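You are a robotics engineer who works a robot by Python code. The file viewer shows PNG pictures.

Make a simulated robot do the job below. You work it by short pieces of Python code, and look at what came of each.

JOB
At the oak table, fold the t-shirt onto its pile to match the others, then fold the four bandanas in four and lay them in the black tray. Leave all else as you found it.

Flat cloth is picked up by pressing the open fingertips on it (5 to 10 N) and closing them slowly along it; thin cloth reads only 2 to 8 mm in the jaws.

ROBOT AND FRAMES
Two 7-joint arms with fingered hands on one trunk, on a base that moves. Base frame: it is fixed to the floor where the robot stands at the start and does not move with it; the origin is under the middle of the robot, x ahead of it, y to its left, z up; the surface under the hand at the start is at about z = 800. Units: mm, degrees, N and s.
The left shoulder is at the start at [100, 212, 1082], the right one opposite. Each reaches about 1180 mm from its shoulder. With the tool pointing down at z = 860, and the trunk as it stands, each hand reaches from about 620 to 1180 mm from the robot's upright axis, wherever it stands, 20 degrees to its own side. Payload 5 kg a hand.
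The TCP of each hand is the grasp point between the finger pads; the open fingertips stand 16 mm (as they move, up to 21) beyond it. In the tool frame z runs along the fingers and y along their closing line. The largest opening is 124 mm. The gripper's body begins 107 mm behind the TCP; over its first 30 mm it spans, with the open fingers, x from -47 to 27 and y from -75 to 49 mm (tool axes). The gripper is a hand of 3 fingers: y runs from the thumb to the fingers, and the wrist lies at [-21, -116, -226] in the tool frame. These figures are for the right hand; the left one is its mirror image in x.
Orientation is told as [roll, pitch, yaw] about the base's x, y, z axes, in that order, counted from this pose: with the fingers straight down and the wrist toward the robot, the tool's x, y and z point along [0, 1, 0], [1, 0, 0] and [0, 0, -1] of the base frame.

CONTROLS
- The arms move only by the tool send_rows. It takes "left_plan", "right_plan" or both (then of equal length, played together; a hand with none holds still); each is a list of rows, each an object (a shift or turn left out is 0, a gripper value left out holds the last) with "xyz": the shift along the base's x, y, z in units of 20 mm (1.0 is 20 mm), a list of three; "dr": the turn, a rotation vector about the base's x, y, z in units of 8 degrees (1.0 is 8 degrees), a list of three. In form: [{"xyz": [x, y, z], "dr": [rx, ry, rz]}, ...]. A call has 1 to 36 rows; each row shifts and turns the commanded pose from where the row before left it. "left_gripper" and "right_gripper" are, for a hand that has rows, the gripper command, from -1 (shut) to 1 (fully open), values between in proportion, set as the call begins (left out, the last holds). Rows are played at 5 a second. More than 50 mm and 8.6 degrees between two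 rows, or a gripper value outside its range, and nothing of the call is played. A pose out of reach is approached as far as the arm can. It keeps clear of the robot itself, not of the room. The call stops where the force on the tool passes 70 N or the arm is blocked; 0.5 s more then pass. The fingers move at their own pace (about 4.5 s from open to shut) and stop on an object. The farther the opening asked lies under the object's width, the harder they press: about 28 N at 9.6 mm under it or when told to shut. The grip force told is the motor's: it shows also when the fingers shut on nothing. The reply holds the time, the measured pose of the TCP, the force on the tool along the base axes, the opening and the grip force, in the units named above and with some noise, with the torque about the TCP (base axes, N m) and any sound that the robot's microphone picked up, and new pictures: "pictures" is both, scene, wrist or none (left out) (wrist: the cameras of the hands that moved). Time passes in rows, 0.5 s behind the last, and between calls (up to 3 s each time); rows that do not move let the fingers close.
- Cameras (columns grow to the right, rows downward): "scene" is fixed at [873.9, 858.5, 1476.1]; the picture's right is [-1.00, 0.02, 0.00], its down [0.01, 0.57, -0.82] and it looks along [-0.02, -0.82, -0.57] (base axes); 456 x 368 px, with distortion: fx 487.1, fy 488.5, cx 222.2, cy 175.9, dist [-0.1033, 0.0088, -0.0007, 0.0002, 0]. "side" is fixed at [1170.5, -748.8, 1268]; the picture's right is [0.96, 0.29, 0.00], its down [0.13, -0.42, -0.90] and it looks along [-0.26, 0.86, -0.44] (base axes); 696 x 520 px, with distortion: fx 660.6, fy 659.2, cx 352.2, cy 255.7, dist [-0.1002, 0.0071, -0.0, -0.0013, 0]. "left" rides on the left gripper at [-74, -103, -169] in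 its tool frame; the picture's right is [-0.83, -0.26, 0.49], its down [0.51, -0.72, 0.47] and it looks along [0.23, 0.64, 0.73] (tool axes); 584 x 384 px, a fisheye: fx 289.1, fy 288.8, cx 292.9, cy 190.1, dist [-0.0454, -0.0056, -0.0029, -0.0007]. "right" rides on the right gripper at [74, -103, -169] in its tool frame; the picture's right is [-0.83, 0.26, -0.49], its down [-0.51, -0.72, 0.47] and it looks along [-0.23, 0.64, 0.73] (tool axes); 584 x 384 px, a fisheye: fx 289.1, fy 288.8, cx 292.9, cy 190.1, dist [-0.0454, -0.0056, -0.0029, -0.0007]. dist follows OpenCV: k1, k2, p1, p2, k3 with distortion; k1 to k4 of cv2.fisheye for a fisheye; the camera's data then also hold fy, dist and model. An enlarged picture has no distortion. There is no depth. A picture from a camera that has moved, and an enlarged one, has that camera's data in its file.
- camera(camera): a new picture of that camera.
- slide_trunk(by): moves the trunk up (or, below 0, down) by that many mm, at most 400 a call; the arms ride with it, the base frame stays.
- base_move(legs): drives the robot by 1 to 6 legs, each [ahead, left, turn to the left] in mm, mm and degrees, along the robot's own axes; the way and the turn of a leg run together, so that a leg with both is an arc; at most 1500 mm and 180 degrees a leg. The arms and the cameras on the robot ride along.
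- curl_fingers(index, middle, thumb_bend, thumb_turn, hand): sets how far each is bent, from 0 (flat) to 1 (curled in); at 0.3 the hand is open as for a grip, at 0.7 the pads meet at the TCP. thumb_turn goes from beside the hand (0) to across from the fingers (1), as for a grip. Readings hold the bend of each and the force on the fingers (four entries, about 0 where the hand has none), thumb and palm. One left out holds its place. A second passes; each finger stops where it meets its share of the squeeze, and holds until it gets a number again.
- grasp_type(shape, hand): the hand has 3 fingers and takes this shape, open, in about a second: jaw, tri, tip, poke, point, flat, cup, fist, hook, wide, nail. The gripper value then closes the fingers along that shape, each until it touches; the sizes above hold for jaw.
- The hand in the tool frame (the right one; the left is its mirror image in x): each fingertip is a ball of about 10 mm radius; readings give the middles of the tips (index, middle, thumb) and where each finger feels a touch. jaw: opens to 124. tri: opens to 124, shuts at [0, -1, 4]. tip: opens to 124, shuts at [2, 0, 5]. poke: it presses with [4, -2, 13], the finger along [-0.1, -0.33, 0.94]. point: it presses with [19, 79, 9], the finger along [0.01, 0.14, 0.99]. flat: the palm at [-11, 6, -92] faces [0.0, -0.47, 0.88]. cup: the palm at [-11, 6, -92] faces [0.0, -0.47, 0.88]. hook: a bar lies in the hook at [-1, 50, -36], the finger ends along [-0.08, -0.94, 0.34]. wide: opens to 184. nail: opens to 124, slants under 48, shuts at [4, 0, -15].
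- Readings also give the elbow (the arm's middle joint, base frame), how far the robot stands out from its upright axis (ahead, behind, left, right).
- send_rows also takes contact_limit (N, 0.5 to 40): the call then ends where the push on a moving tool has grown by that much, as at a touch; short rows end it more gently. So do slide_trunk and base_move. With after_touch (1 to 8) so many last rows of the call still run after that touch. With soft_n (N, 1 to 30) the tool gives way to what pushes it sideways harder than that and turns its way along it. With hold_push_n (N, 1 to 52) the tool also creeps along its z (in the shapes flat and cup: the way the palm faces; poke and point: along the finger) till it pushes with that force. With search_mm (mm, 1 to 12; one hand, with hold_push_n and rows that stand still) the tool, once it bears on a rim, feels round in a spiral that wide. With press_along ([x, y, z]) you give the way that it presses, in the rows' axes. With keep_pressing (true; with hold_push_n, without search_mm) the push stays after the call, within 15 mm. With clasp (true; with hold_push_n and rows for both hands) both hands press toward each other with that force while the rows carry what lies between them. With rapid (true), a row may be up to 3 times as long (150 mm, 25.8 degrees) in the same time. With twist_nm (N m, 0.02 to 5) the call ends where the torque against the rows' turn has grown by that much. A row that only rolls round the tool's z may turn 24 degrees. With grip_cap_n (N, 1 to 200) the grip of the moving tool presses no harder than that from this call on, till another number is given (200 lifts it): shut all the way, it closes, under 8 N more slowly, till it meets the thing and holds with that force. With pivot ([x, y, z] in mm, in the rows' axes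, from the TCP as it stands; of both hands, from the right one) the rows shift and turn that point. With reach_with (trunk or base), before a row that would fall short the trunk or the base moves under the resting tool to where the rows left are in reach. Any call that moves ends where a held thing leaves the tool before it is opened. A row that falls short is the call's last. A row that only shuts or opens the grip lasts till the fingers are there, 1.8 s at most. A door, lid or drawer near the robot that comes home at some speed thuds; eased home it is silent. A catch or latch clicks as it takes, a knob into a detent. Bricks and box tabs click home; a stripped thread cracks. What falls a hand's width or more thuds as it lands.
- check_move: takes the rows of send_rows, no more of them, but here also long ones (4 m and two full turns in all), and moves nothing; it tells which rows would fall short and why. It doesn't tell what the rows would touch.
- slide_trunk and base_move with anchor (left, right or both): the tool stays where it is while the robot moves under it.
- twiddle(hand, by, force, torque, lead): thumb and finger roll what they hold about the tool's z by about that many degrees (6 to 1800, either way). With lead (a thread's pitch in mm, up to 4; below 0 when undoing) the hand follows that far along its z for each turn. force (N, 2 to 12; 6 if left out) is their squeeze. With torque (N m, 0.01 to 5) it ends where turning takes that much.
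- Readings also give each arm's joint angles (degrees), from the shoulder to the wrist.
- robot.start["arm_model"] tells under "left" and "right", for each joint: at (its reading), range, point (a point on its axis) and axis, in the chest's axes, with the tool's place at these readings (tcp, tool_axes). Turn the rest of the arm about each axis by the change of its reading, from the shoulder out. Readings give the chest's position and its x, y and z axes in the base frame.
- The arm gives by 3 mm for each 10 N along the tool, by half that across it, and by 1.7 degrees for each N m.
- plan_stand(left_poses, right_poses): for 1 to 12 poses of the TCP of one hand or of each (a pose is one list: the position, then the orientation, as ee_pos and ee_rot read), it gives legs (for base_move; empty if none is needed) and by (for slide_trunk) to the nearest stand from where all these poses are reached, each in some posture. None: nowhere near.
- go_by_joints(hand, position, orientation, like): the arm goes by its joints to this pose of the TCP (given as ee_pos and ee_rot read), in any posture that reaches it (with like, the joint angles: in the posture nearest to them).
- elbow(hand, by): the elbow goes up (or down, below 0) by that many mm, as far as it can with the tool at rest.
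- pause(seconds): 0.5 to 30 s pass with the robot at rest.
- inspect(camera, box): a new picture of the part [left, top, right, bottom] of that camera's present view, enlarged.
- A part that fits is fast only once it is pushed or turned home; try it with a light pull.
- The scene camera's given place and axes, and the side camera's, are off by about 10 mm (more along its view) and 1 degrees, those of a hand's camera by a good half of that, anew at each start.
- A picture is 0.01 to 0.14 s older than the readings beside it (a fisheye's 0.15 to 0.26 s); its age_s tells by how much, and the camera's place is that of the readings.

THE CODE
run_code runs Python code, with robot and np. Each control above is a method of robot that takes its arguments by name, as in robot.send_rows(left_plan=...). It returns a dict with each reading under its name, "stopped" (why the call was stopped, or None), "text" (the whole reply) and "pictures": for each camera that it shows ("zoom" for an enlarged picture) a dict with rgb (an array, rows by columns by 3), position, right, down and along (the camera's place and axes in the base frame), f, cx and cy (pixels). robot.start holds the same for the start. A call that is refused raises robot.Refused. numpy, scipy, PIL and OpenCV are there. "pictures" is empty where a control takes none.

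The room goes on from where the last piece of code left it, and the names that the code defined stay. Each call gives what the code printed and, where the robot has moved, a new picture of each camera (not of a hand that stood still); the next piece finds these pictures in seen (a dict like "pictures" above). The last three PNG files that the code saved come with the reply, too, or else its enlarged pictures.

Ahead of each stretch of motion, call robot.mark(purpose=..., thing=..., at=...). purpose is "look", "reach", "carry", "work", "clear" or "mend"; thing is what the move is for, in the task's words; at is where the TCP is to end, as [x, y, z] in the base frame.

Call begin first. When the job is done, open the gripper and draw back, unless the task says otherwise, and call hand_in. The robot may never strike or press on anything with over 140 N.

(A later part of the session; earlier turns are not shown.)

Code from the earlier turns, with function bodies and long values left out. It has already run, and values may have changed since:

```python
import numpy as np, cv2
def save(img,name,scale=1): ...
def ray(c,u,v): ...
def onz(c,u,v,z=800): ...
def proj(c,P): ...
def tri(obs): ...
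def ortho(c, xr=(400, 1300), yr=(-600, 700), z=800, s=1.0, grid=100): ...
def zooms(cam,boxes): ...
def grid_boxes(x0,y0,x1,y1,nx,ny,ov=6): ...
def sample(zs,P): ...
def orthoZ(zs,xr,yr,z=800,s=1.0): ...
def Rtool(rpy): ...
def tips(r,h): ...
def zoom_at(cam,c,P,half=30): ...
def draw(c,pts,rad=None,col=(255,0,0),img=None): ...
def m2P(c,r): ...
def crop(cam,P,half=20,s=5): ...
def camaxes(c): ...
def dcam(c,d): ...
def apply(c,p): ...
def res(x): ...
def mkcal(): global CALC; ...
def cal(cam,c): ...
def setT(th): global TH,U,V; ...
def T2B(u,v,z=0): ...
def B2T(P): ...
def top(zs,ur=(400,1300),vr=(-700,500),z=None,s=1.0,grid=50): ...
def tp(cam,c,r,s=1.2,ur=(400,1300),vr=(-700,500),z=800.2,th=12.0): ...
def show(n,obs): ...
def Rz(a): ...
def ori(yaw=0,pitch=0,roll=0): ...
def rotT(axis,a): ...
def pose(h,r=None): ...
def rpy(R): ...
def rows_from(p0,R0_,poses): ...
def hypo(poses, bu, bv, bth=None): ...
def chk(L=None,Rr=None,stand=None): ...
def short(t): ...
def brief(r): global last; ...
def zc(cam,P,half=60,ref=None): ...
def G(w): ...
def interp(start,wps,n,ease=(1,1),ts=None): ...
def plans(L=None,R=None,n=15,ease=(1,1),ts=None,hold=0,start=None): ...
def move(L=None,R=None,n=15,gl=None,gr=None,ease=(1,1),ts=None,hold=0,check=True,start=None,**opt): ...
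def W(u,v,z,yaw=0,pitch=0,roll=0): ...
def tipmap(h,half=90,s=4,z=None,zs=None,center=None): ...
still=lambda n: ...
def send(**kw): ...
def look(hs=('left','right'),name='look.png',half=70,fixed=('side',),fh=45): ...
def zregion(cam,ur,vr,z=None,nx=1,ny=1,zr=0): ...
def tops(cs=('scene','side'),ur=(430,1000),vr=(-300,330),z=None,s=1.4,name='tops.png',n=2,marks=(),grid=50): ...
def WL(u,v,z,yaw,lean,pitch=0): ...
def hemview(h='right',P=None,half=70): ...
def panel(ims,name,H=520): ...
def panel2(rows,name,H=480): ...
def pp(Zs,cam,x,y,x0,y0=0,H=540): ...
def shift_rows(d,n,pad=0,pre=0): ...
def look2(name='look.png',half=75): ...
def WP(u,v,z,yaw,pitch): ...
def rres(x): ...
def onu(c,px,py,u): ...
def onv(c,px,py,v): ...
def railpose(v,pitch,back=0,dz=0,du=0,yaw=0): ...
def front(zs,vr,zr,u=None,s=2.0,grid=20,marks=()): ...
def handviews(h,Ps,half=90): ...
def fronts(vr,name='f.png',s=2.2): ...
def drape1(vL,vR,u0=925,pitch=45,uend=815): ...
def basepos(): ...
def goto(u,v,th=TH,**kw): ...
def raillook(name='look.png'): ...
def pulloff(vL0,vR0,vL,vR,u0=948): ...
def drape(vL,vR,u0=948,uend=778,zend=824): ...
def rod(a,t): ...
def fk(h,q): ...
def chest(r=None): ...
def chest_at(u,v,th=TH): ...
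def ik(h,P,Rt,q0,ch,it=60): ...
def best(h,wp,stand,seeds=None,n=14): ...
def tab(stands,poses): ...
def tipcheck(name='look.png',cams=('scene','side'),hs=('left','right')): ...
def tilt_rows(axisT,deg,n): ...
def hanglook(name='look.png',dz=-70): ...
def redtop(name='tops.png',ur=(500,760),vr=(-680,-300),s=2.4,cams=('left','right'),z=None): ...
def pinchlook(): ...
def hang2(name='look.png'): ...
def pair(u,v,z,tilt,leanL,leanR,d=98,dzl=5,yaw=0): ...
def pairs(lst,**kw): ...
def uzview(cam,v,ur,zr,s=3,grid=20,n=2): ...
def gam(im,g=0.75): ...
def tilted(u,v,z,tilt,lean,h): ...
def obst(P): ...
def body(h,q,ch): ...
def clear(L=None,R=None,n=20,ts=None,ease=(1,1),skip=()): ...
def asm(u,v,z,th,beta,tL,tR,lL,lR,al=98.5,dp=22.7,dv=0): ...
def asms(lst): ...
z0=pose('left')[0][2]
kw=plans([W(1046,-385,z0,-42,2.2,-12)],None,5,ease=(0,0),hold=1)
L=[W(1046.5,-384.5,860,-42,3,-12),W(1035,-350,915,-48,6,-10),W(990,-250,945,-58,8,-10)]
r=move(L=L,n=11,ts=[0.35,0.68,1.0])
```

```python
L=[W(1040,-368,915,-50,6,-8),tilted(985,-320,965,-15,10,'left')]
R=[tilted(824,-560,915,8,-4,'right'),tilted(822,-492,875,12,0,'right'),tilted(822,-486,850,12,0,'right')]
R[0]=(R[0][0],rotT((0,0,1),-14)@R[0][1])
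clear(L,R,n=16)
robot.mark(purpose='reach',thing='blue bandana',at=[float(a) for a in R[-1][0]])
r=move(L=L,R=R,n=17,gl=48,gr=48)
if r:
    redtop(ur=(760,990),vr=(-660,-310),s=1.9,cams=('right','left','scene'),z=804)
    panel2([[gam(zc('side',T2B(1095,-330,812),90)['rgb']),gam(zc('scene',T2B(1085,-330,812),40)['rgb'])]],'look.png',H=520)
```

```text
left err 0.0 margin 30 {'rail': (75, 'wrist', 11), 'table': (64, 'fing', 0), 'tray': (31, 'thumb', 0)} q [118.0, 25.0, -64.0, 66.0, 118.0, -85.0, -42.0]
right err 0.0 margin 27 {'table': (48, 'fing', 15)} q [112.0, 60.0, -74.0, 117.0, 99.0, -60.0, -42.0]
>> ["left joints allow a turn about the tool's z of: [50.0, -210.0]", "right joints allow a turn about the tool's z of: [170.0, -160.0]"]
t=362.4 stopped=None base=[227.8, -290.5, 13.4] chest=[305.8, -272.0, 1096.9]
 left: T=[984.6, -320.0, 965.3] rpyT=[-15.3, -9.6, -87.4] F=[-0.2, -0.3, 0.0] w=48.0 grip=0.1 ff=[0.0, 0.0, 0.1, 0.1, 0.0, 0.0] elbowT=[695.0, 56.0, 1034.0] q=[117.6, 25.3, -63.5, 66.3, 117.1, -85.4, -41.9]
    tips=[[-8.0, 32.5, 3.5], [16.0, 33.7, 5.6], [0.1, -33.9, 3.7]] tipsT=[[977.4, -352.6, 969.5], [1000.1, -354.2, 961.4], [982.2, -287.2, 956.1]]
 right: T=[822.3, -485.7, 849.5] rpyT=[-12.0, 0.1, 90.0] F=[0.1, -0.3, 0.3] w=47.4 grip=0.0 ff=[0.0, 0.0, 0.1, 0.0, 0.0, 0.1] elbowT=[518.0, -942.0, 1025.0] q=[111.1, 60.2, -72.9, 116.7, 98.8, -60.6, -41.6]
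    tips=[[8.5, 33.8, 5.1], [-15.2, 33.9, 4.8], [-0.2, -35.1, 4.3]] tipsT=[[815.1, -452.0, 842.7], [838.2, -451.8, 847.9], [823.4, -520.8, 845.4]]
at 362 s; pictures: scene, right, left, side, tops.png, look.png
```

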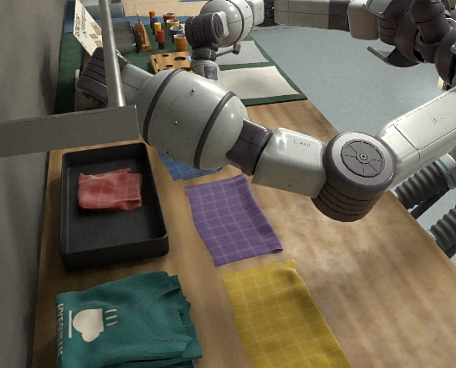

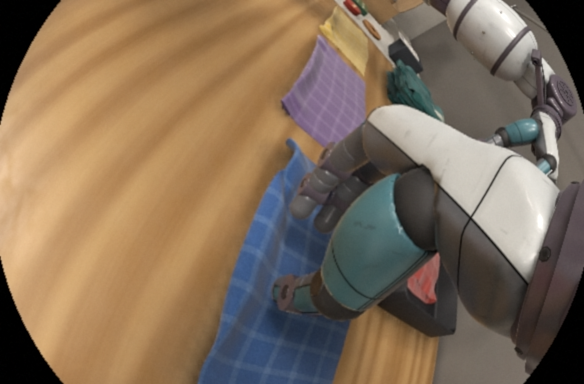

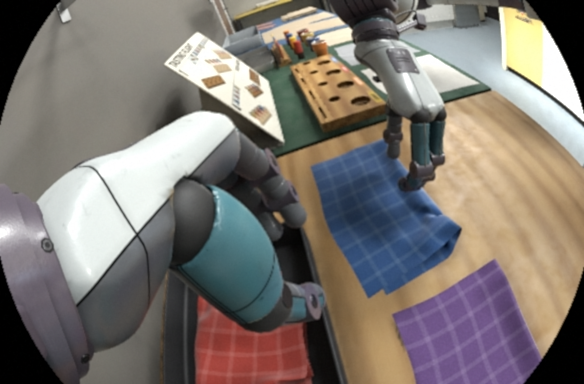

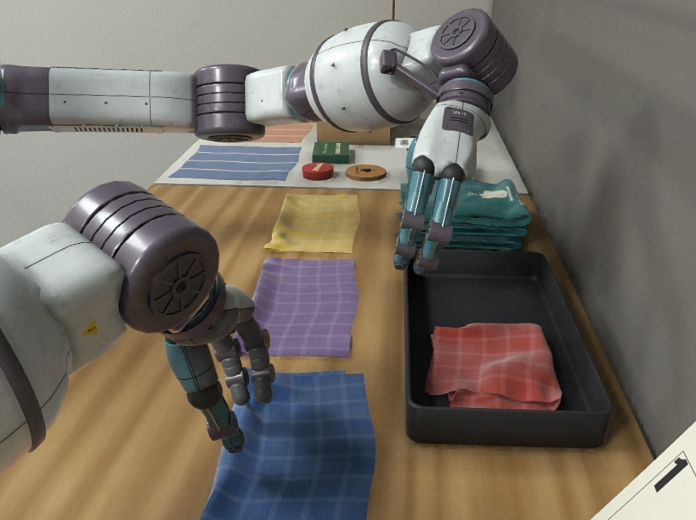

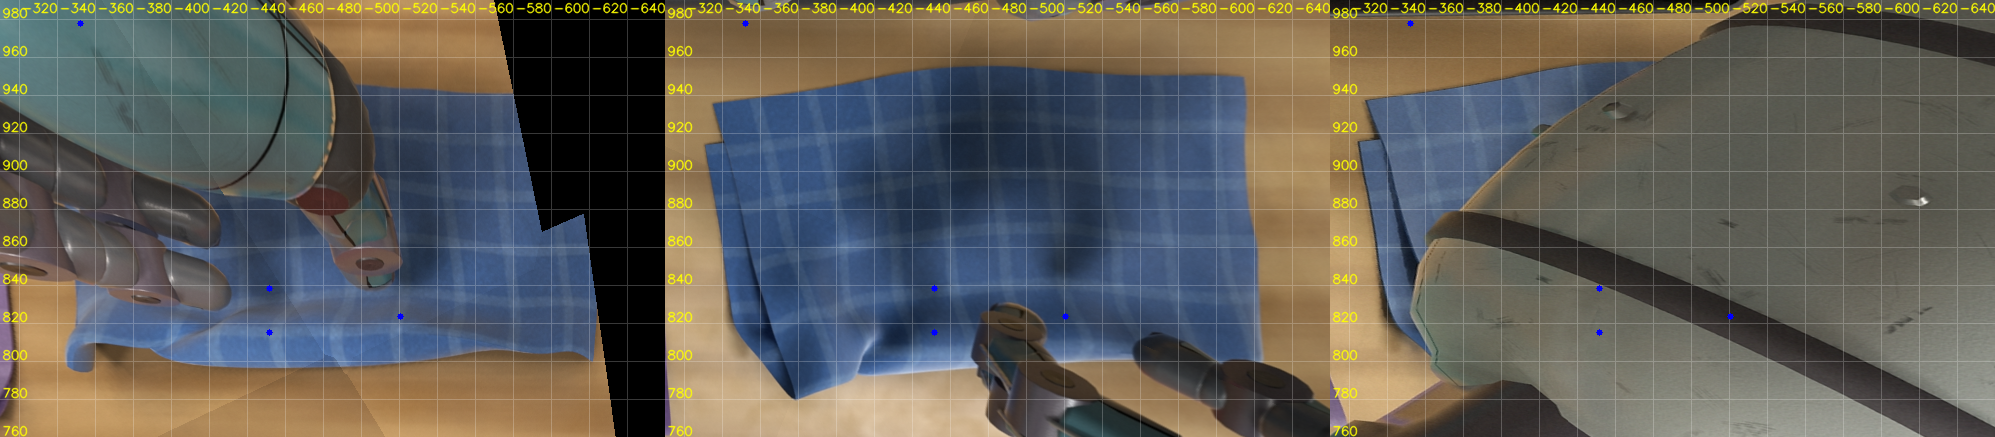

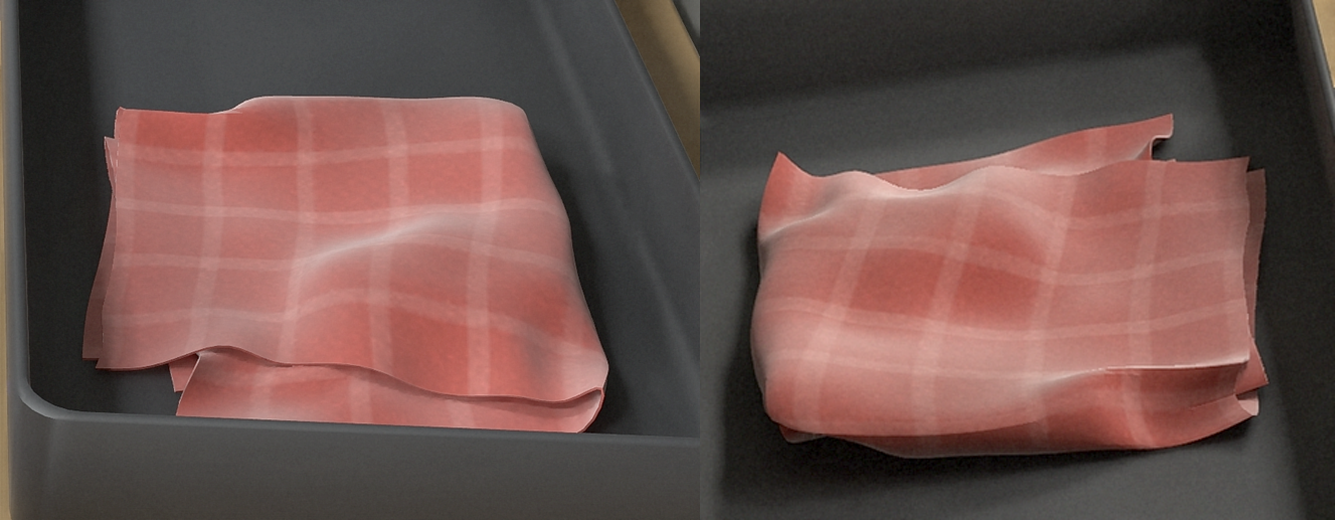

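View /workdir/runs/start0/tops.png

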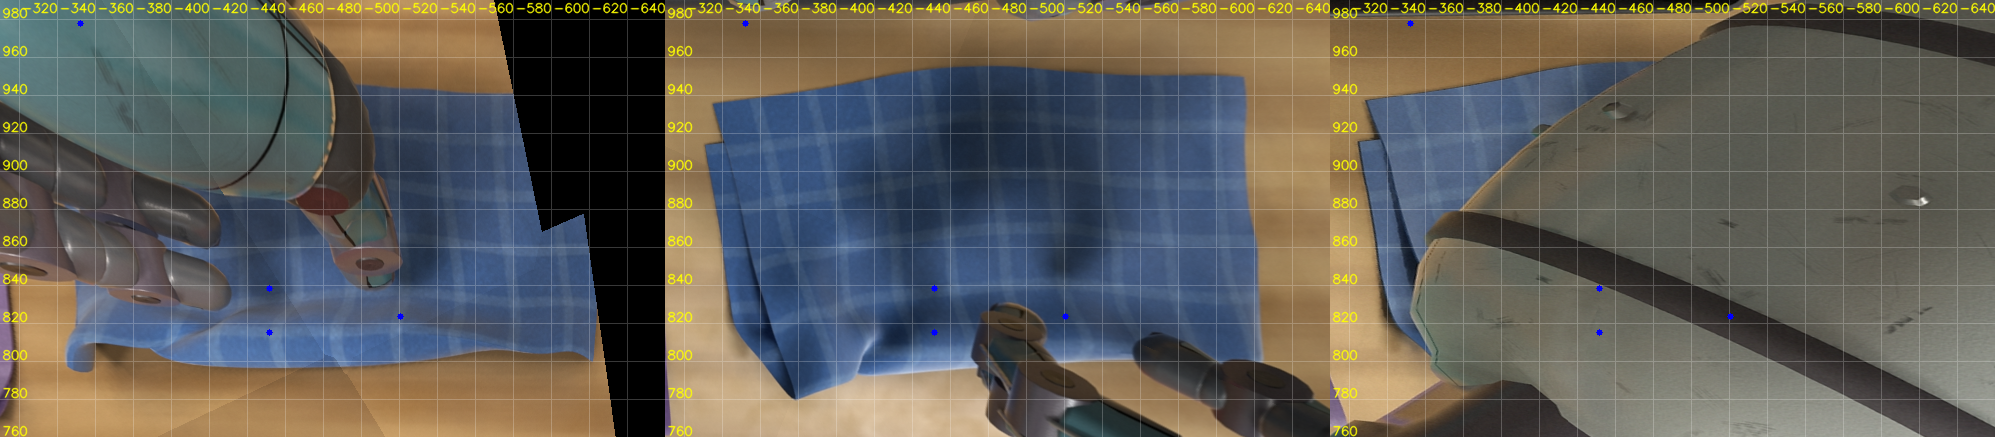

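```python
r=send(right_plan=shift_rows((-1,1.5,-30),6,pad=4),hold_push_n=8,press_along=[0,0,-1])
r=send(right_plan=still(12),right_gripper=-1,hold_push_n=8,press_along=[0,0,-1])
P=pose('right')[0]
panel2([[gam(zc('right',P,65)['rgb']),gam(zc('left',P+T2B(30,0,0),50)['rgb']),gam(zc('side',P+T2B(40,0,0),100)['rgb'])]],'look.png',H=560)
```

```text
t=364.5 stopped=None base=[227.8, -290.5, 13.4] chest=[305.4, -272.2, 1096.9]
 left: T=[984.7, -320.1, 965.4] rpyT=[-15.3, -9.5, -87.3] F=[-0.1, -0.1, 0.1] w=48.0 grip=0.1 ff=[0.0, 0.0, 0.0, 0.0, 0.1, 0.1] elbowT=[695.0, 55.0, 1034.0] q=[117.6, 25.2, -63.5, 66.1, 117.1, -85.5, -41.9]
    tips=[[-8.0, 32.5, 3.5], [16.0, 33.7, 5.6], [0.1, -33.9, 3.7]] tipsT=[[977.6, -352.7, 969.5], [1000.3, -354.2, 961.5], [982.3, -287.3, 956.3]]
 right: T=[821.2, -484.7, 814.9] rpyT=[-12.0, -0.6, 89.9] F=[1.3, -1.5, 10.1] w=47.1 grip=0.1 ff=[9.6, 0.0, 0.1, 0.0, 0.1, 0.1] elbowT=[513.0, -942.0, 1009.0] q=[107.5, 60.3, -73.2, 116.5, 96.7, -57.9, -42.8]
    tips=[[8.2, 33.0, 5.4], [-15.2, 33.9, 4.8], [-0.2, -35.1, 4.3]] tipsT=[[814.4, -451.6, 808.3], [837.1, -450.8, 813.7], [822.3, -519.7, 810.4]]
t=369.4 stopped=None base=[227.8, -290.5, 13.4] chest=[305.4, -272.0, 1096.9]
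 left: T=[984.7, -319.9, 965.5] rpyT=[-15.3, -9.5, -87.3] F=[0.0, 0.0, 0.2] w=48.0 grip=0.2 ff=[0.0, 0.0, 0.0, 0.1, 0.1, 0.0] elbowT=[695.0, 55.0, 1034.0] q=[117.6, 25.2, -63.5, 66.2, 117.1, -85.5, -41.9]
    tips=[[-8.0, 32.5, 3.5], [16.0, 33.7, 5.6], [0.1, -33.9, 3.7]] tipsT=[[977.6, -352.6, 969.6], [1000.3, -354.0, 961.6], [982.3, -287.2, 956.4]]
 right: T=[821.0, -484.4, 814.5] rpyT=[-12.1, 0.0, 90.0] F=[1.0, -0.5, 9.1] w=0.0 grip=27.8 ff=[0.0, 0.1, 0.0, 0.0, 0.1, 0.1] elbowT=[514.0, -942.0, 1009.0] q=[107.6, 60.1, -73.2, 116.7, 96.0, -58.3, -42.3]
    tips=[[10.3, 1.8, 4.9], [-14.3, -1.6, 2.9], [-1.2, -8.5, 3.9]] tipsT=[[811.9, -482.6, 807.5], [835.6, -486.0, 814.7], [823.0, -492.9, 810.9]]
at 369 s; pictures: scene, right, side, look.png
```

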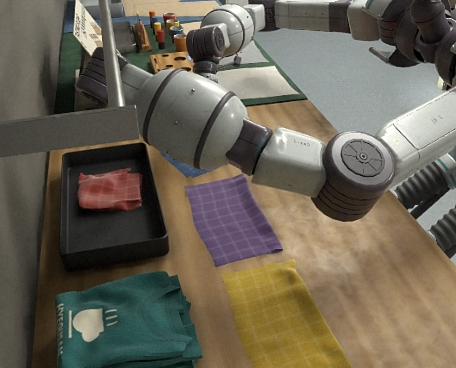

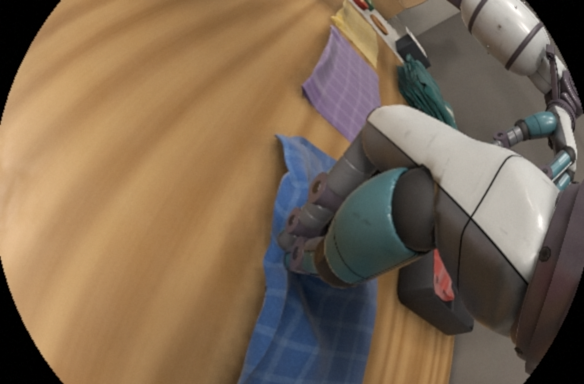

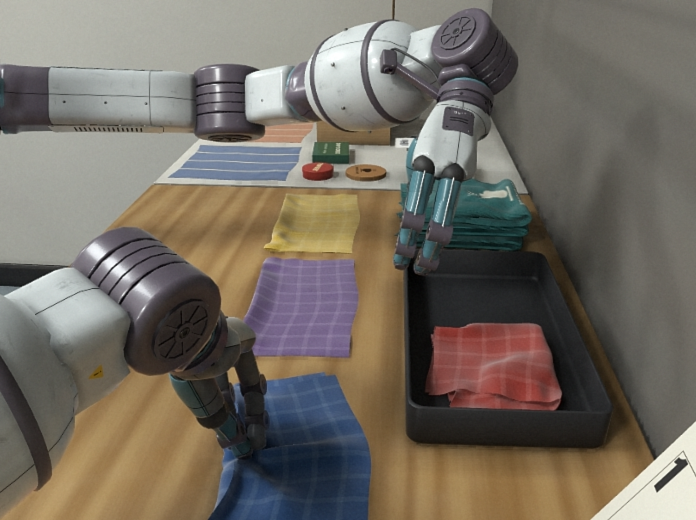

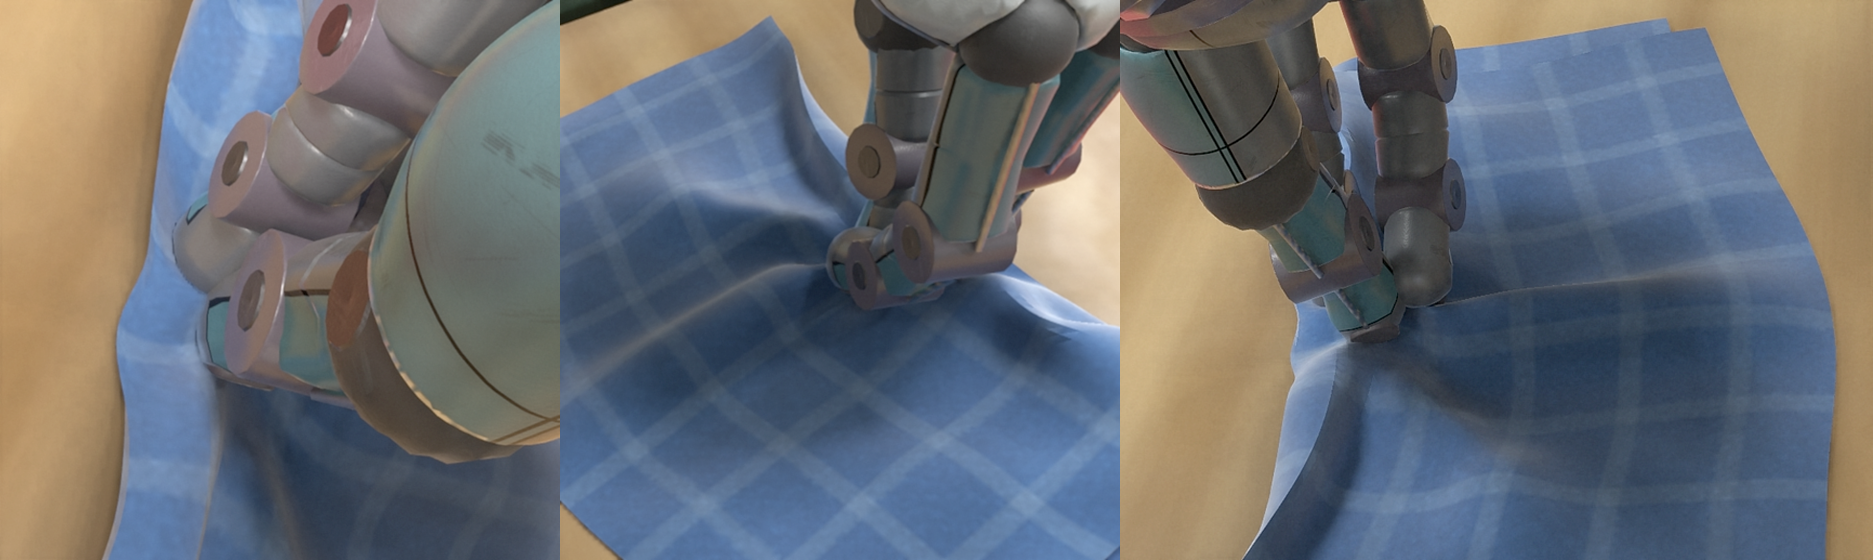

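```python
r=robot.pause(seconds=0.5); brief(r)
o=pinchlook()
panel2([o[:2],o[2:]],'look.png',H=540)
redtop(ur=(760,1000),vr=(-660,-300),s=2.4,cams=('side','right','left'))
```

```text
t=369.9 stopped=None base=[227.8, -290.5, 13.4] chest=[305.3, -272.1, 1096.9]
 left: T=[984.6, -319.9, 965.5] rpyT=[-15.3, -9.5, -87.3] F=[-0.1, -0.1, 0.2] w=48.0 grip=0.1 ff=[0.0, 0.1, 0.0, 0.0, 0.0, 0.0] elbowT=[695.0, 55.0, 1034.0] q=[117.6, 25.2, -63.5, 66.2, 117.1, -85.5, -41.9]
    tips=[[-8.0, 32.5, 3.5], [16.0, 33.7, 5.6], [0.1, -33.9, 3.7]] tipsT=[[977.5, -352.5, 969.6], [1000.2, -354.0, 961.6], [982.2, -287.1, 956.4]]
 right: T=[821.0, -484.4, 814.5] rpyT=[-12.1, 0.0, 90.0] F=[1.0, -0.5, 8.7] w=0.0 grip=28.0 ff=[0.0, 0.0, 0.0, 0.1, 0.1, 0.0] elbowT=[514.0, -942.0, 1009.0] q=[107.6, 60.1, -73.2, 116.7, 96.0, -58.3, -42.3]
    tips=[[10.3, 1.8, 4.9], [-14.3, -1.6, 2.9], [-0.9, -8.0, 3.6]] tipsT=[[811.9, -482.6, 807.5], [835.6, -486.0, 814.7], [822.6, -492.4, 811.2]]
at 370 s; pictures: scene, side, look.png
```

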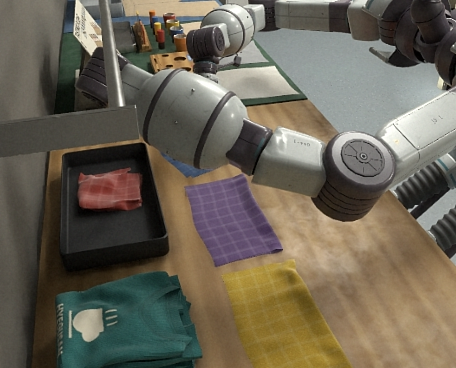

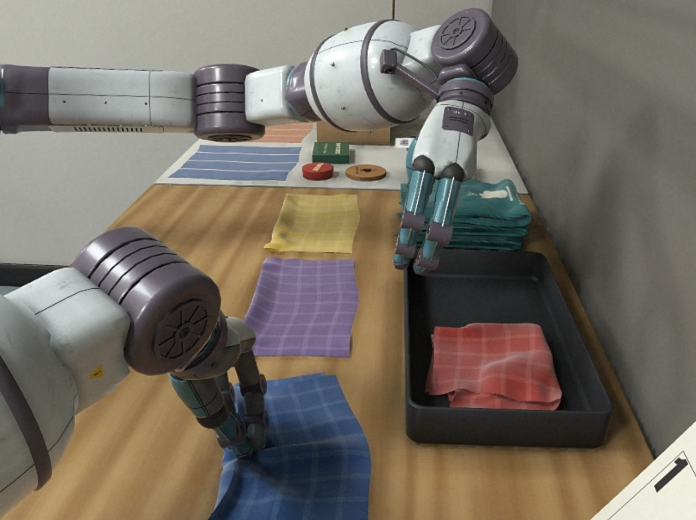

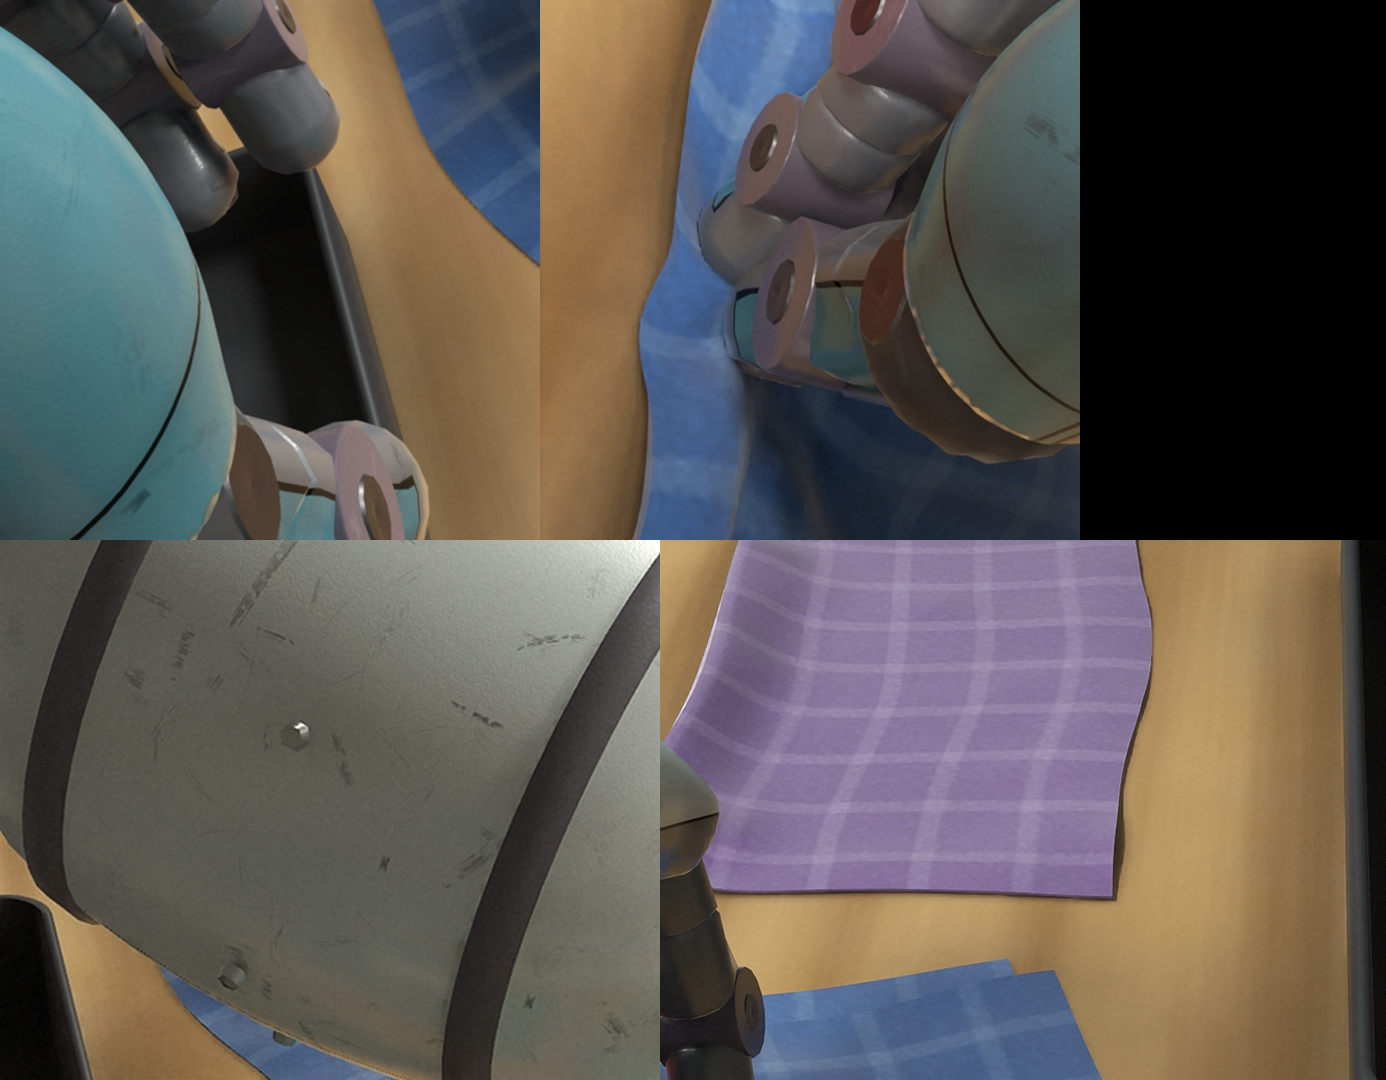

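```python
robot.mark(purpose='work',thing='blue bandana: lift by the middle of its fold',at=T2B(821,-484,843).tolist())
r=move(R=[tilted(821,-484.4,843,6,0,'right')],n=6)
o=pinchlook()
o2=[zc('right',pose('right')[0]+np.array([0,0,-20]),80)['rgb'],zc('side',pose('right')[0],60)['rgb']]
panel2([o2],'look.png',H=640)
redtop(ur=(740,1000),vr=(-680,-300),s=2.2,cams=('side','right'))
```

```text
>> ["right joints allow a turn about the tool's z of: [180.0, -150.0]"]
t=371.6 stopped=None base=[227.8, -290.5, 13.4] chest=[305.9, -272.0, 1096.8]
 left: T=[985.1, -320.0, 965.1] rpyT=[-15.3, -9.5, -87.3] F=[0.1, -0.3, 0.2] w=48.0 grip=0.0 ff=[0.0, 0.0, 0.1, 0.0, 0.0, 0.1] elbowT=[695.0, 55.0, 1034.0] q=[117.6, 25.2, -63.5, 66.2, 117.1, -85.5, -41.9]
    tips=[[-8.0, 32.5, 3.5], [16.0, 33.7, 5.6], [0.1, -33.9, 3.7]] tipsT=[[978.0, -352.6, 969.2], [1000.7, -354.1, 961.2], [982.7, -287.2, 956.0]]
 right: T=[821.1, -484.8, 839.7] rpyT=[-5.9, 0.0, 90.0] F=[0.1, -0.4, 0.4] w=0.0 grip=7.3 ff=[0.0, 0.0, 0.0, 0.0, 0.1, 0.0] elbowT=[529.0, -932.0, 1015.0] q=[109.7, 58.2, -71.7, 113.2, 102.5, -64.5, -41.6]
    tips=[[9.6, 5.5, 5.2], [-15.2, 5.3, 5.3], [-2.1, -5.4, 3.8]] tipsT=[[812.1, -479.3, 833.5], [836.7, -479.5, 836.0], [823.6, -490.2, 836.1]]
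at 372 s; pictures: scene, right, side, look.png, tops.png
```

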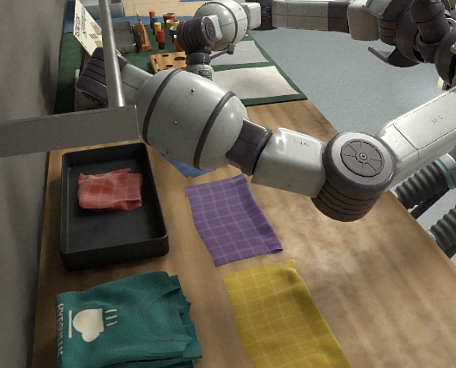

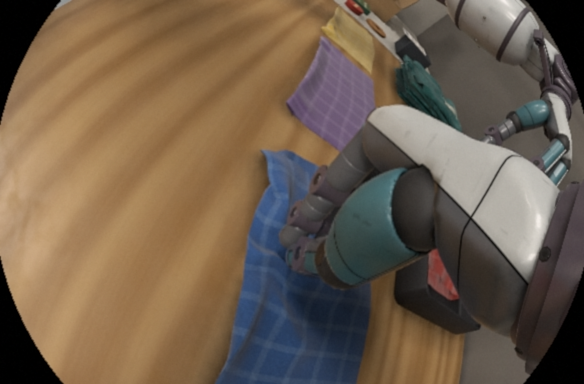

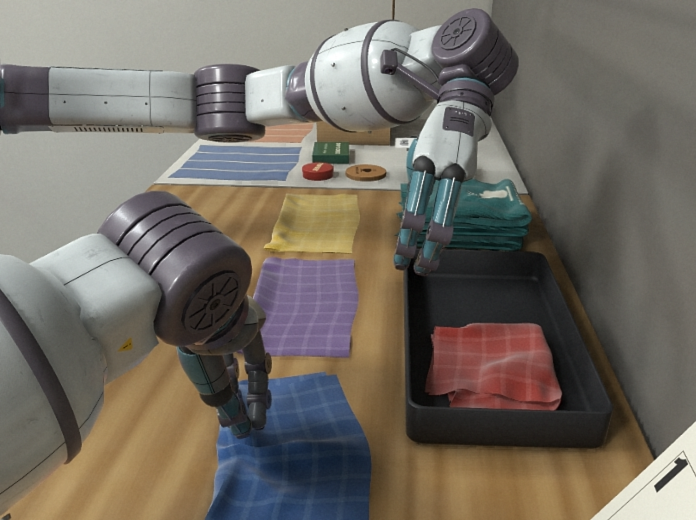

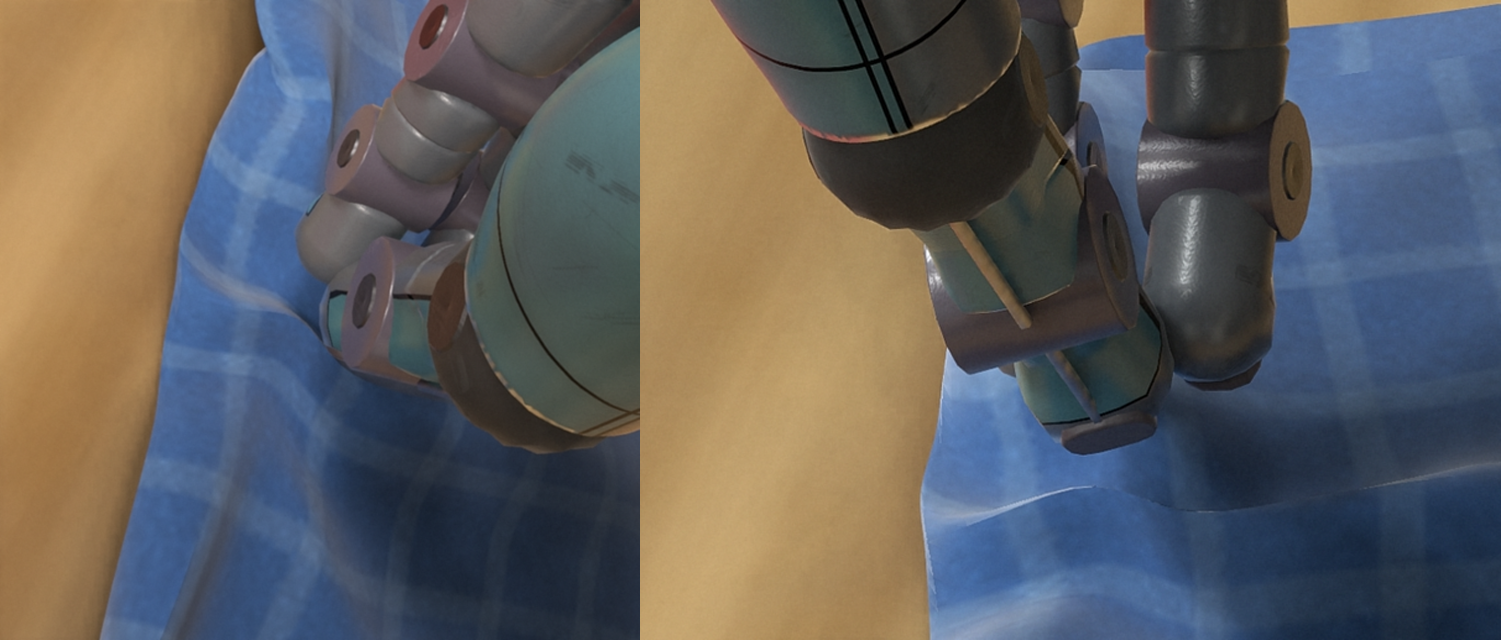

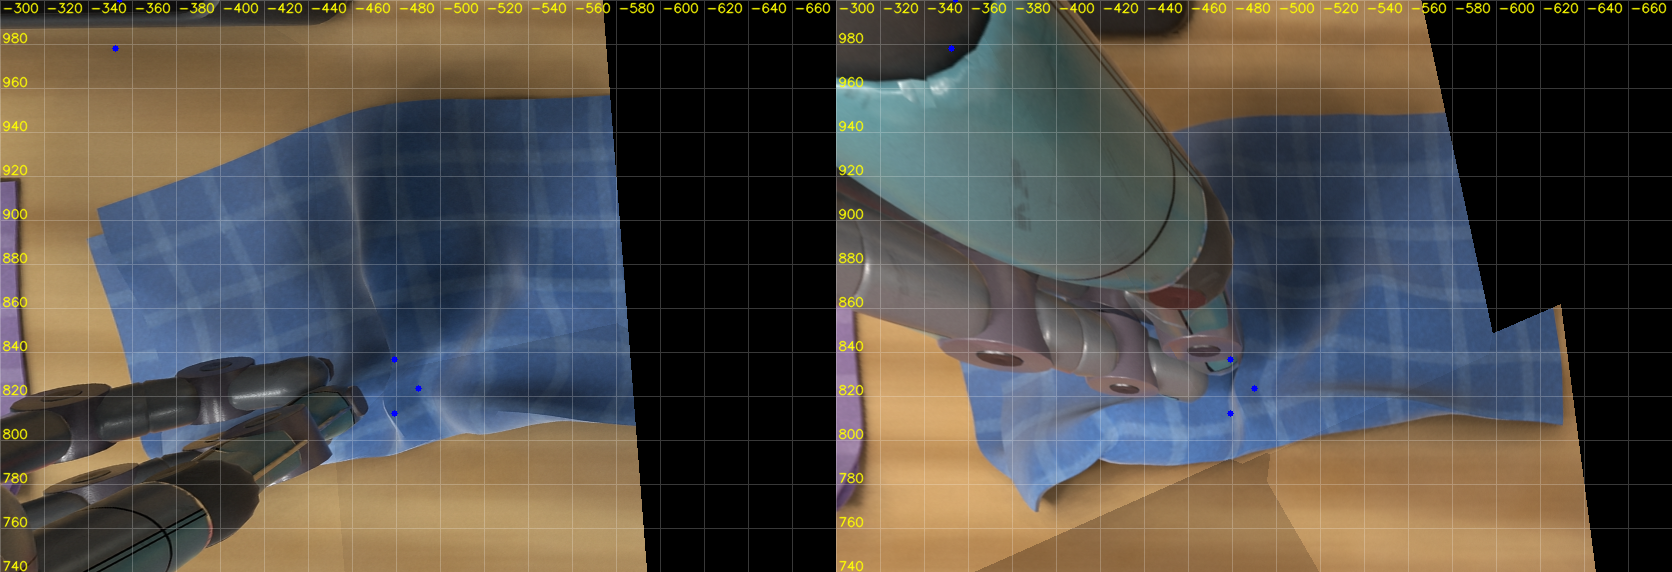

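```python
redtop(ur=(750,980),vr=(-660,-320),s=4,cams=('right',),z=806,name='a.png')
redtop(ur=(750,980),vr=(-600,-320),s=4,cams=('side',),z=803,name='b.png')
redtop(ur=(750,980),vr=(-660,-320),s=4,cams=('left',),z=803,name='c.png')
```

```text
at 372 s; pictures: a.png, b.png, c.png
```

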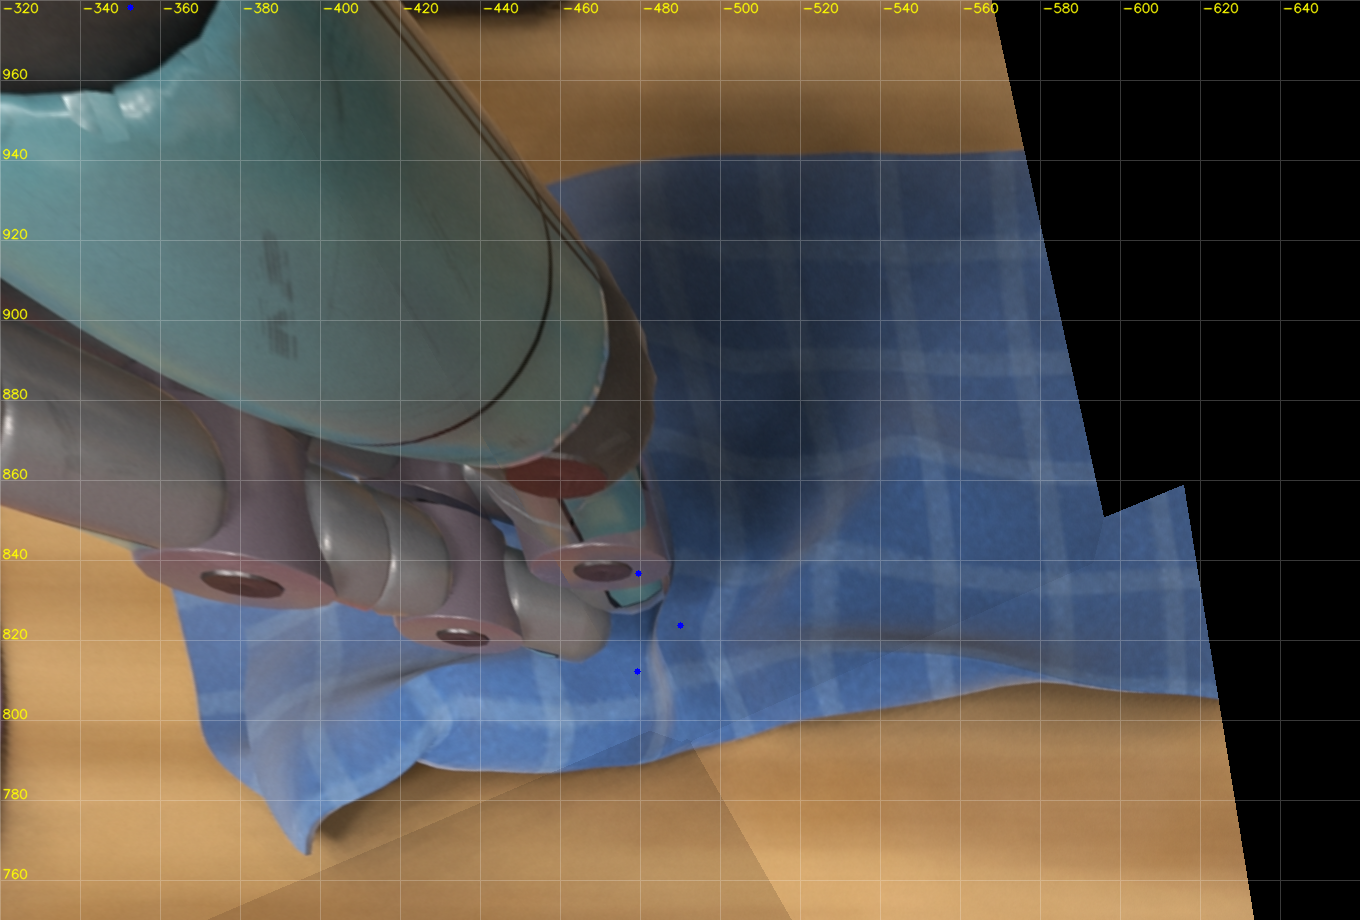

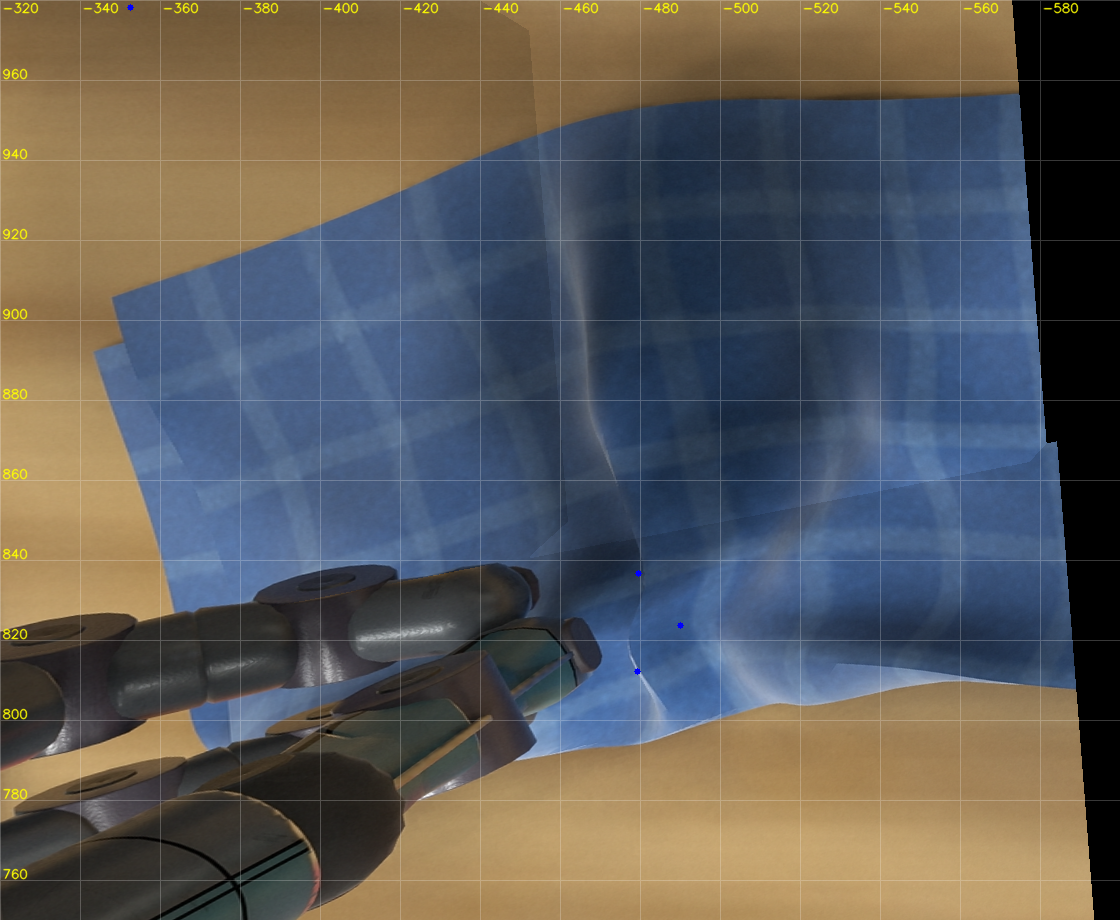

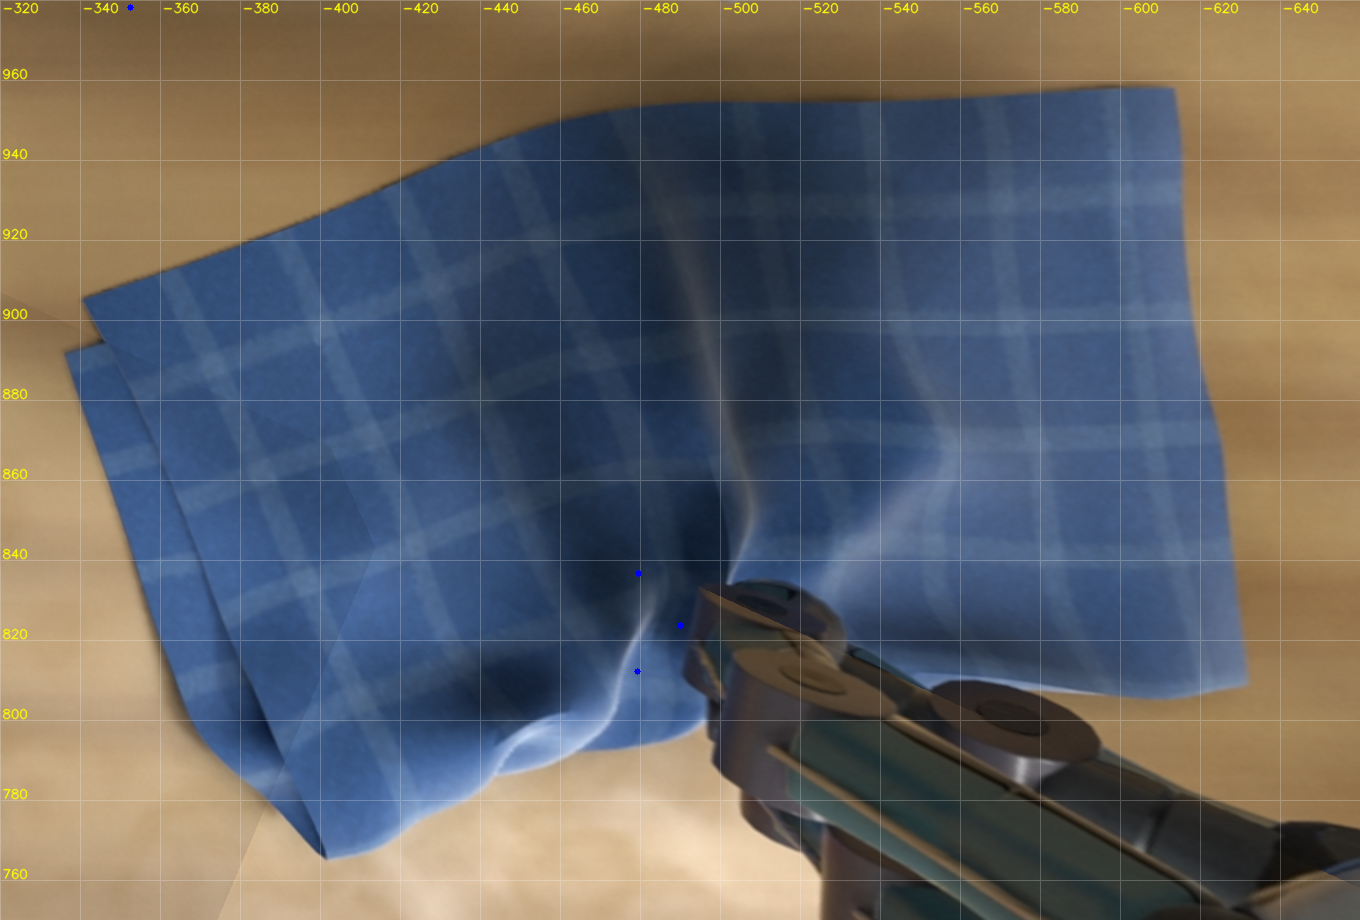

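```python
def tl(u,v,z,tilt,lean,h,yaw=0):
    p,R=tilted(u,v,z,tilt,lean,h); return (p,rotT((0,0,1),yaw)@R)
robot.mark(purpose='mend',thing='blue bandana: pinch the middle of its fold again',at=T2B(820,-502,815).tolist())
r=move(R=[tl(820,-502,836,2,0,'right',10)],n=9,gr=48)
r=send(right_plan=shift_rows((0,0,-15),4,pad=7),hold_push_n=9)
o2=[zc('right',pose('right')[0]+np.array([0,0,-10]),80)['rgb'],zc('side',pose('right')[0],60)['rgb'],zc('left',pose('right')[0],40)['rgb']]
panel2([o2],'look.png',H=520)
```

```text
>> ["right joints allow a turn about the tool's z of: [190.0, -140.0]"]
t=374.0 stopped=None base=[227.7, -290.4, 13.4] chest=[305.9, -272.0, 1096.8]
 left: T=[985.1, -319.9, 965.0] rpyT=[-15.3, -9.5, -87.3] F=[-0.1, -0.3, 0.2] w=48.0 grip=0.0 ff=[0.0, 0.0, 0.1, 0.1, 0.0, 0.0] elbowT=[695.0, 56.0, 1034.0] q=[117.6, 25.2, -63.5, 66.2, 117.1, -85.5, -41.9]
    tips=[[-8.0, 32.5, 3.5], [16.0, 33.7, 5.6], [0.1, -33.9, 3.7]] tipsT=[[978.0, -352.5, 969.1], [1000.7, -354.0, 961.1], [982.7, -287.1, 955.9]]
 right: T=[819.5, -501.2, 835.7] rpyT=[-1.8, -0.3, 100.0] F=[0.0, -0.3, 0.4] w=46.8 grip=0.0 ff=[0.1, 0.0, 0.0, 0.1, 0.0, 0.0] elbowT=[541.0, -923.0, 1009.0] q=[109.0, 56.3, -70.6, 107.4, 110.7, -72.8, -53.9]
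    tips=[[8.4, 34.0, 5.9], [-16.6, 33.1, 4.5], [0.1, -35.2, 4.0]] tipsT=[[805.5, -469.1, 829.7], [830.2, -465.7, 831.9], [825.6, -535.8, 831.5]]
t=376.4 stopped=None base=[227.7, -290.5, 13.4] chest=[305.1, -272.2, 1096.9]
 left: T=[984.4, -320.0, 965.7] rpyT=[-15.3, -9.5, -87.3] F=[0.0, -0.2, 0.2] w=48.0 grip=0.2 ff=[0.1, 0.0, 0.0, 0.0, 0.0, 0.0] elbowT=[695.0, 55.0, 1034.0] q=[117.6, 25.2, -63.5, 66.2, 117.1, -85.5, -41.9]
    tips=[[-8.0, 32.5, 3.5], [16.0, 33.7, 5.6], [0.1, -33.9, 3.7]] tipsT=[[977.3, -352.7, 969.8], [1000.0, -354.2, 961.8], [982.0, -287.3, 956.6]]
 right: T=[819.7, -501.6, 813.4] rpyT=[-1.8, -0.2, 100.0] F=[-0.9, -1.6, 8.7] w=47.1 grip=0.1 ff=[3.9, 0.0, 0.0, 0.1, 2.4, 0.1] elbowT=[539.0, -921.0, 998.0] q=[106.9, 56.1, -70.7, 107.0, 109.4, -71.7, -54.9]
    tips=[[7.4, 34.4, 4.8], [-16.6, 33.1, 4.5], [0.1, -35.2, 4.0]] tipsT=[[806.6, -468.9, 808.5], [830.4, -466.0, 809.5], [825.9, -536.2, 809.3]]
at 376 s; pictures: scene, right, side, look.png
```

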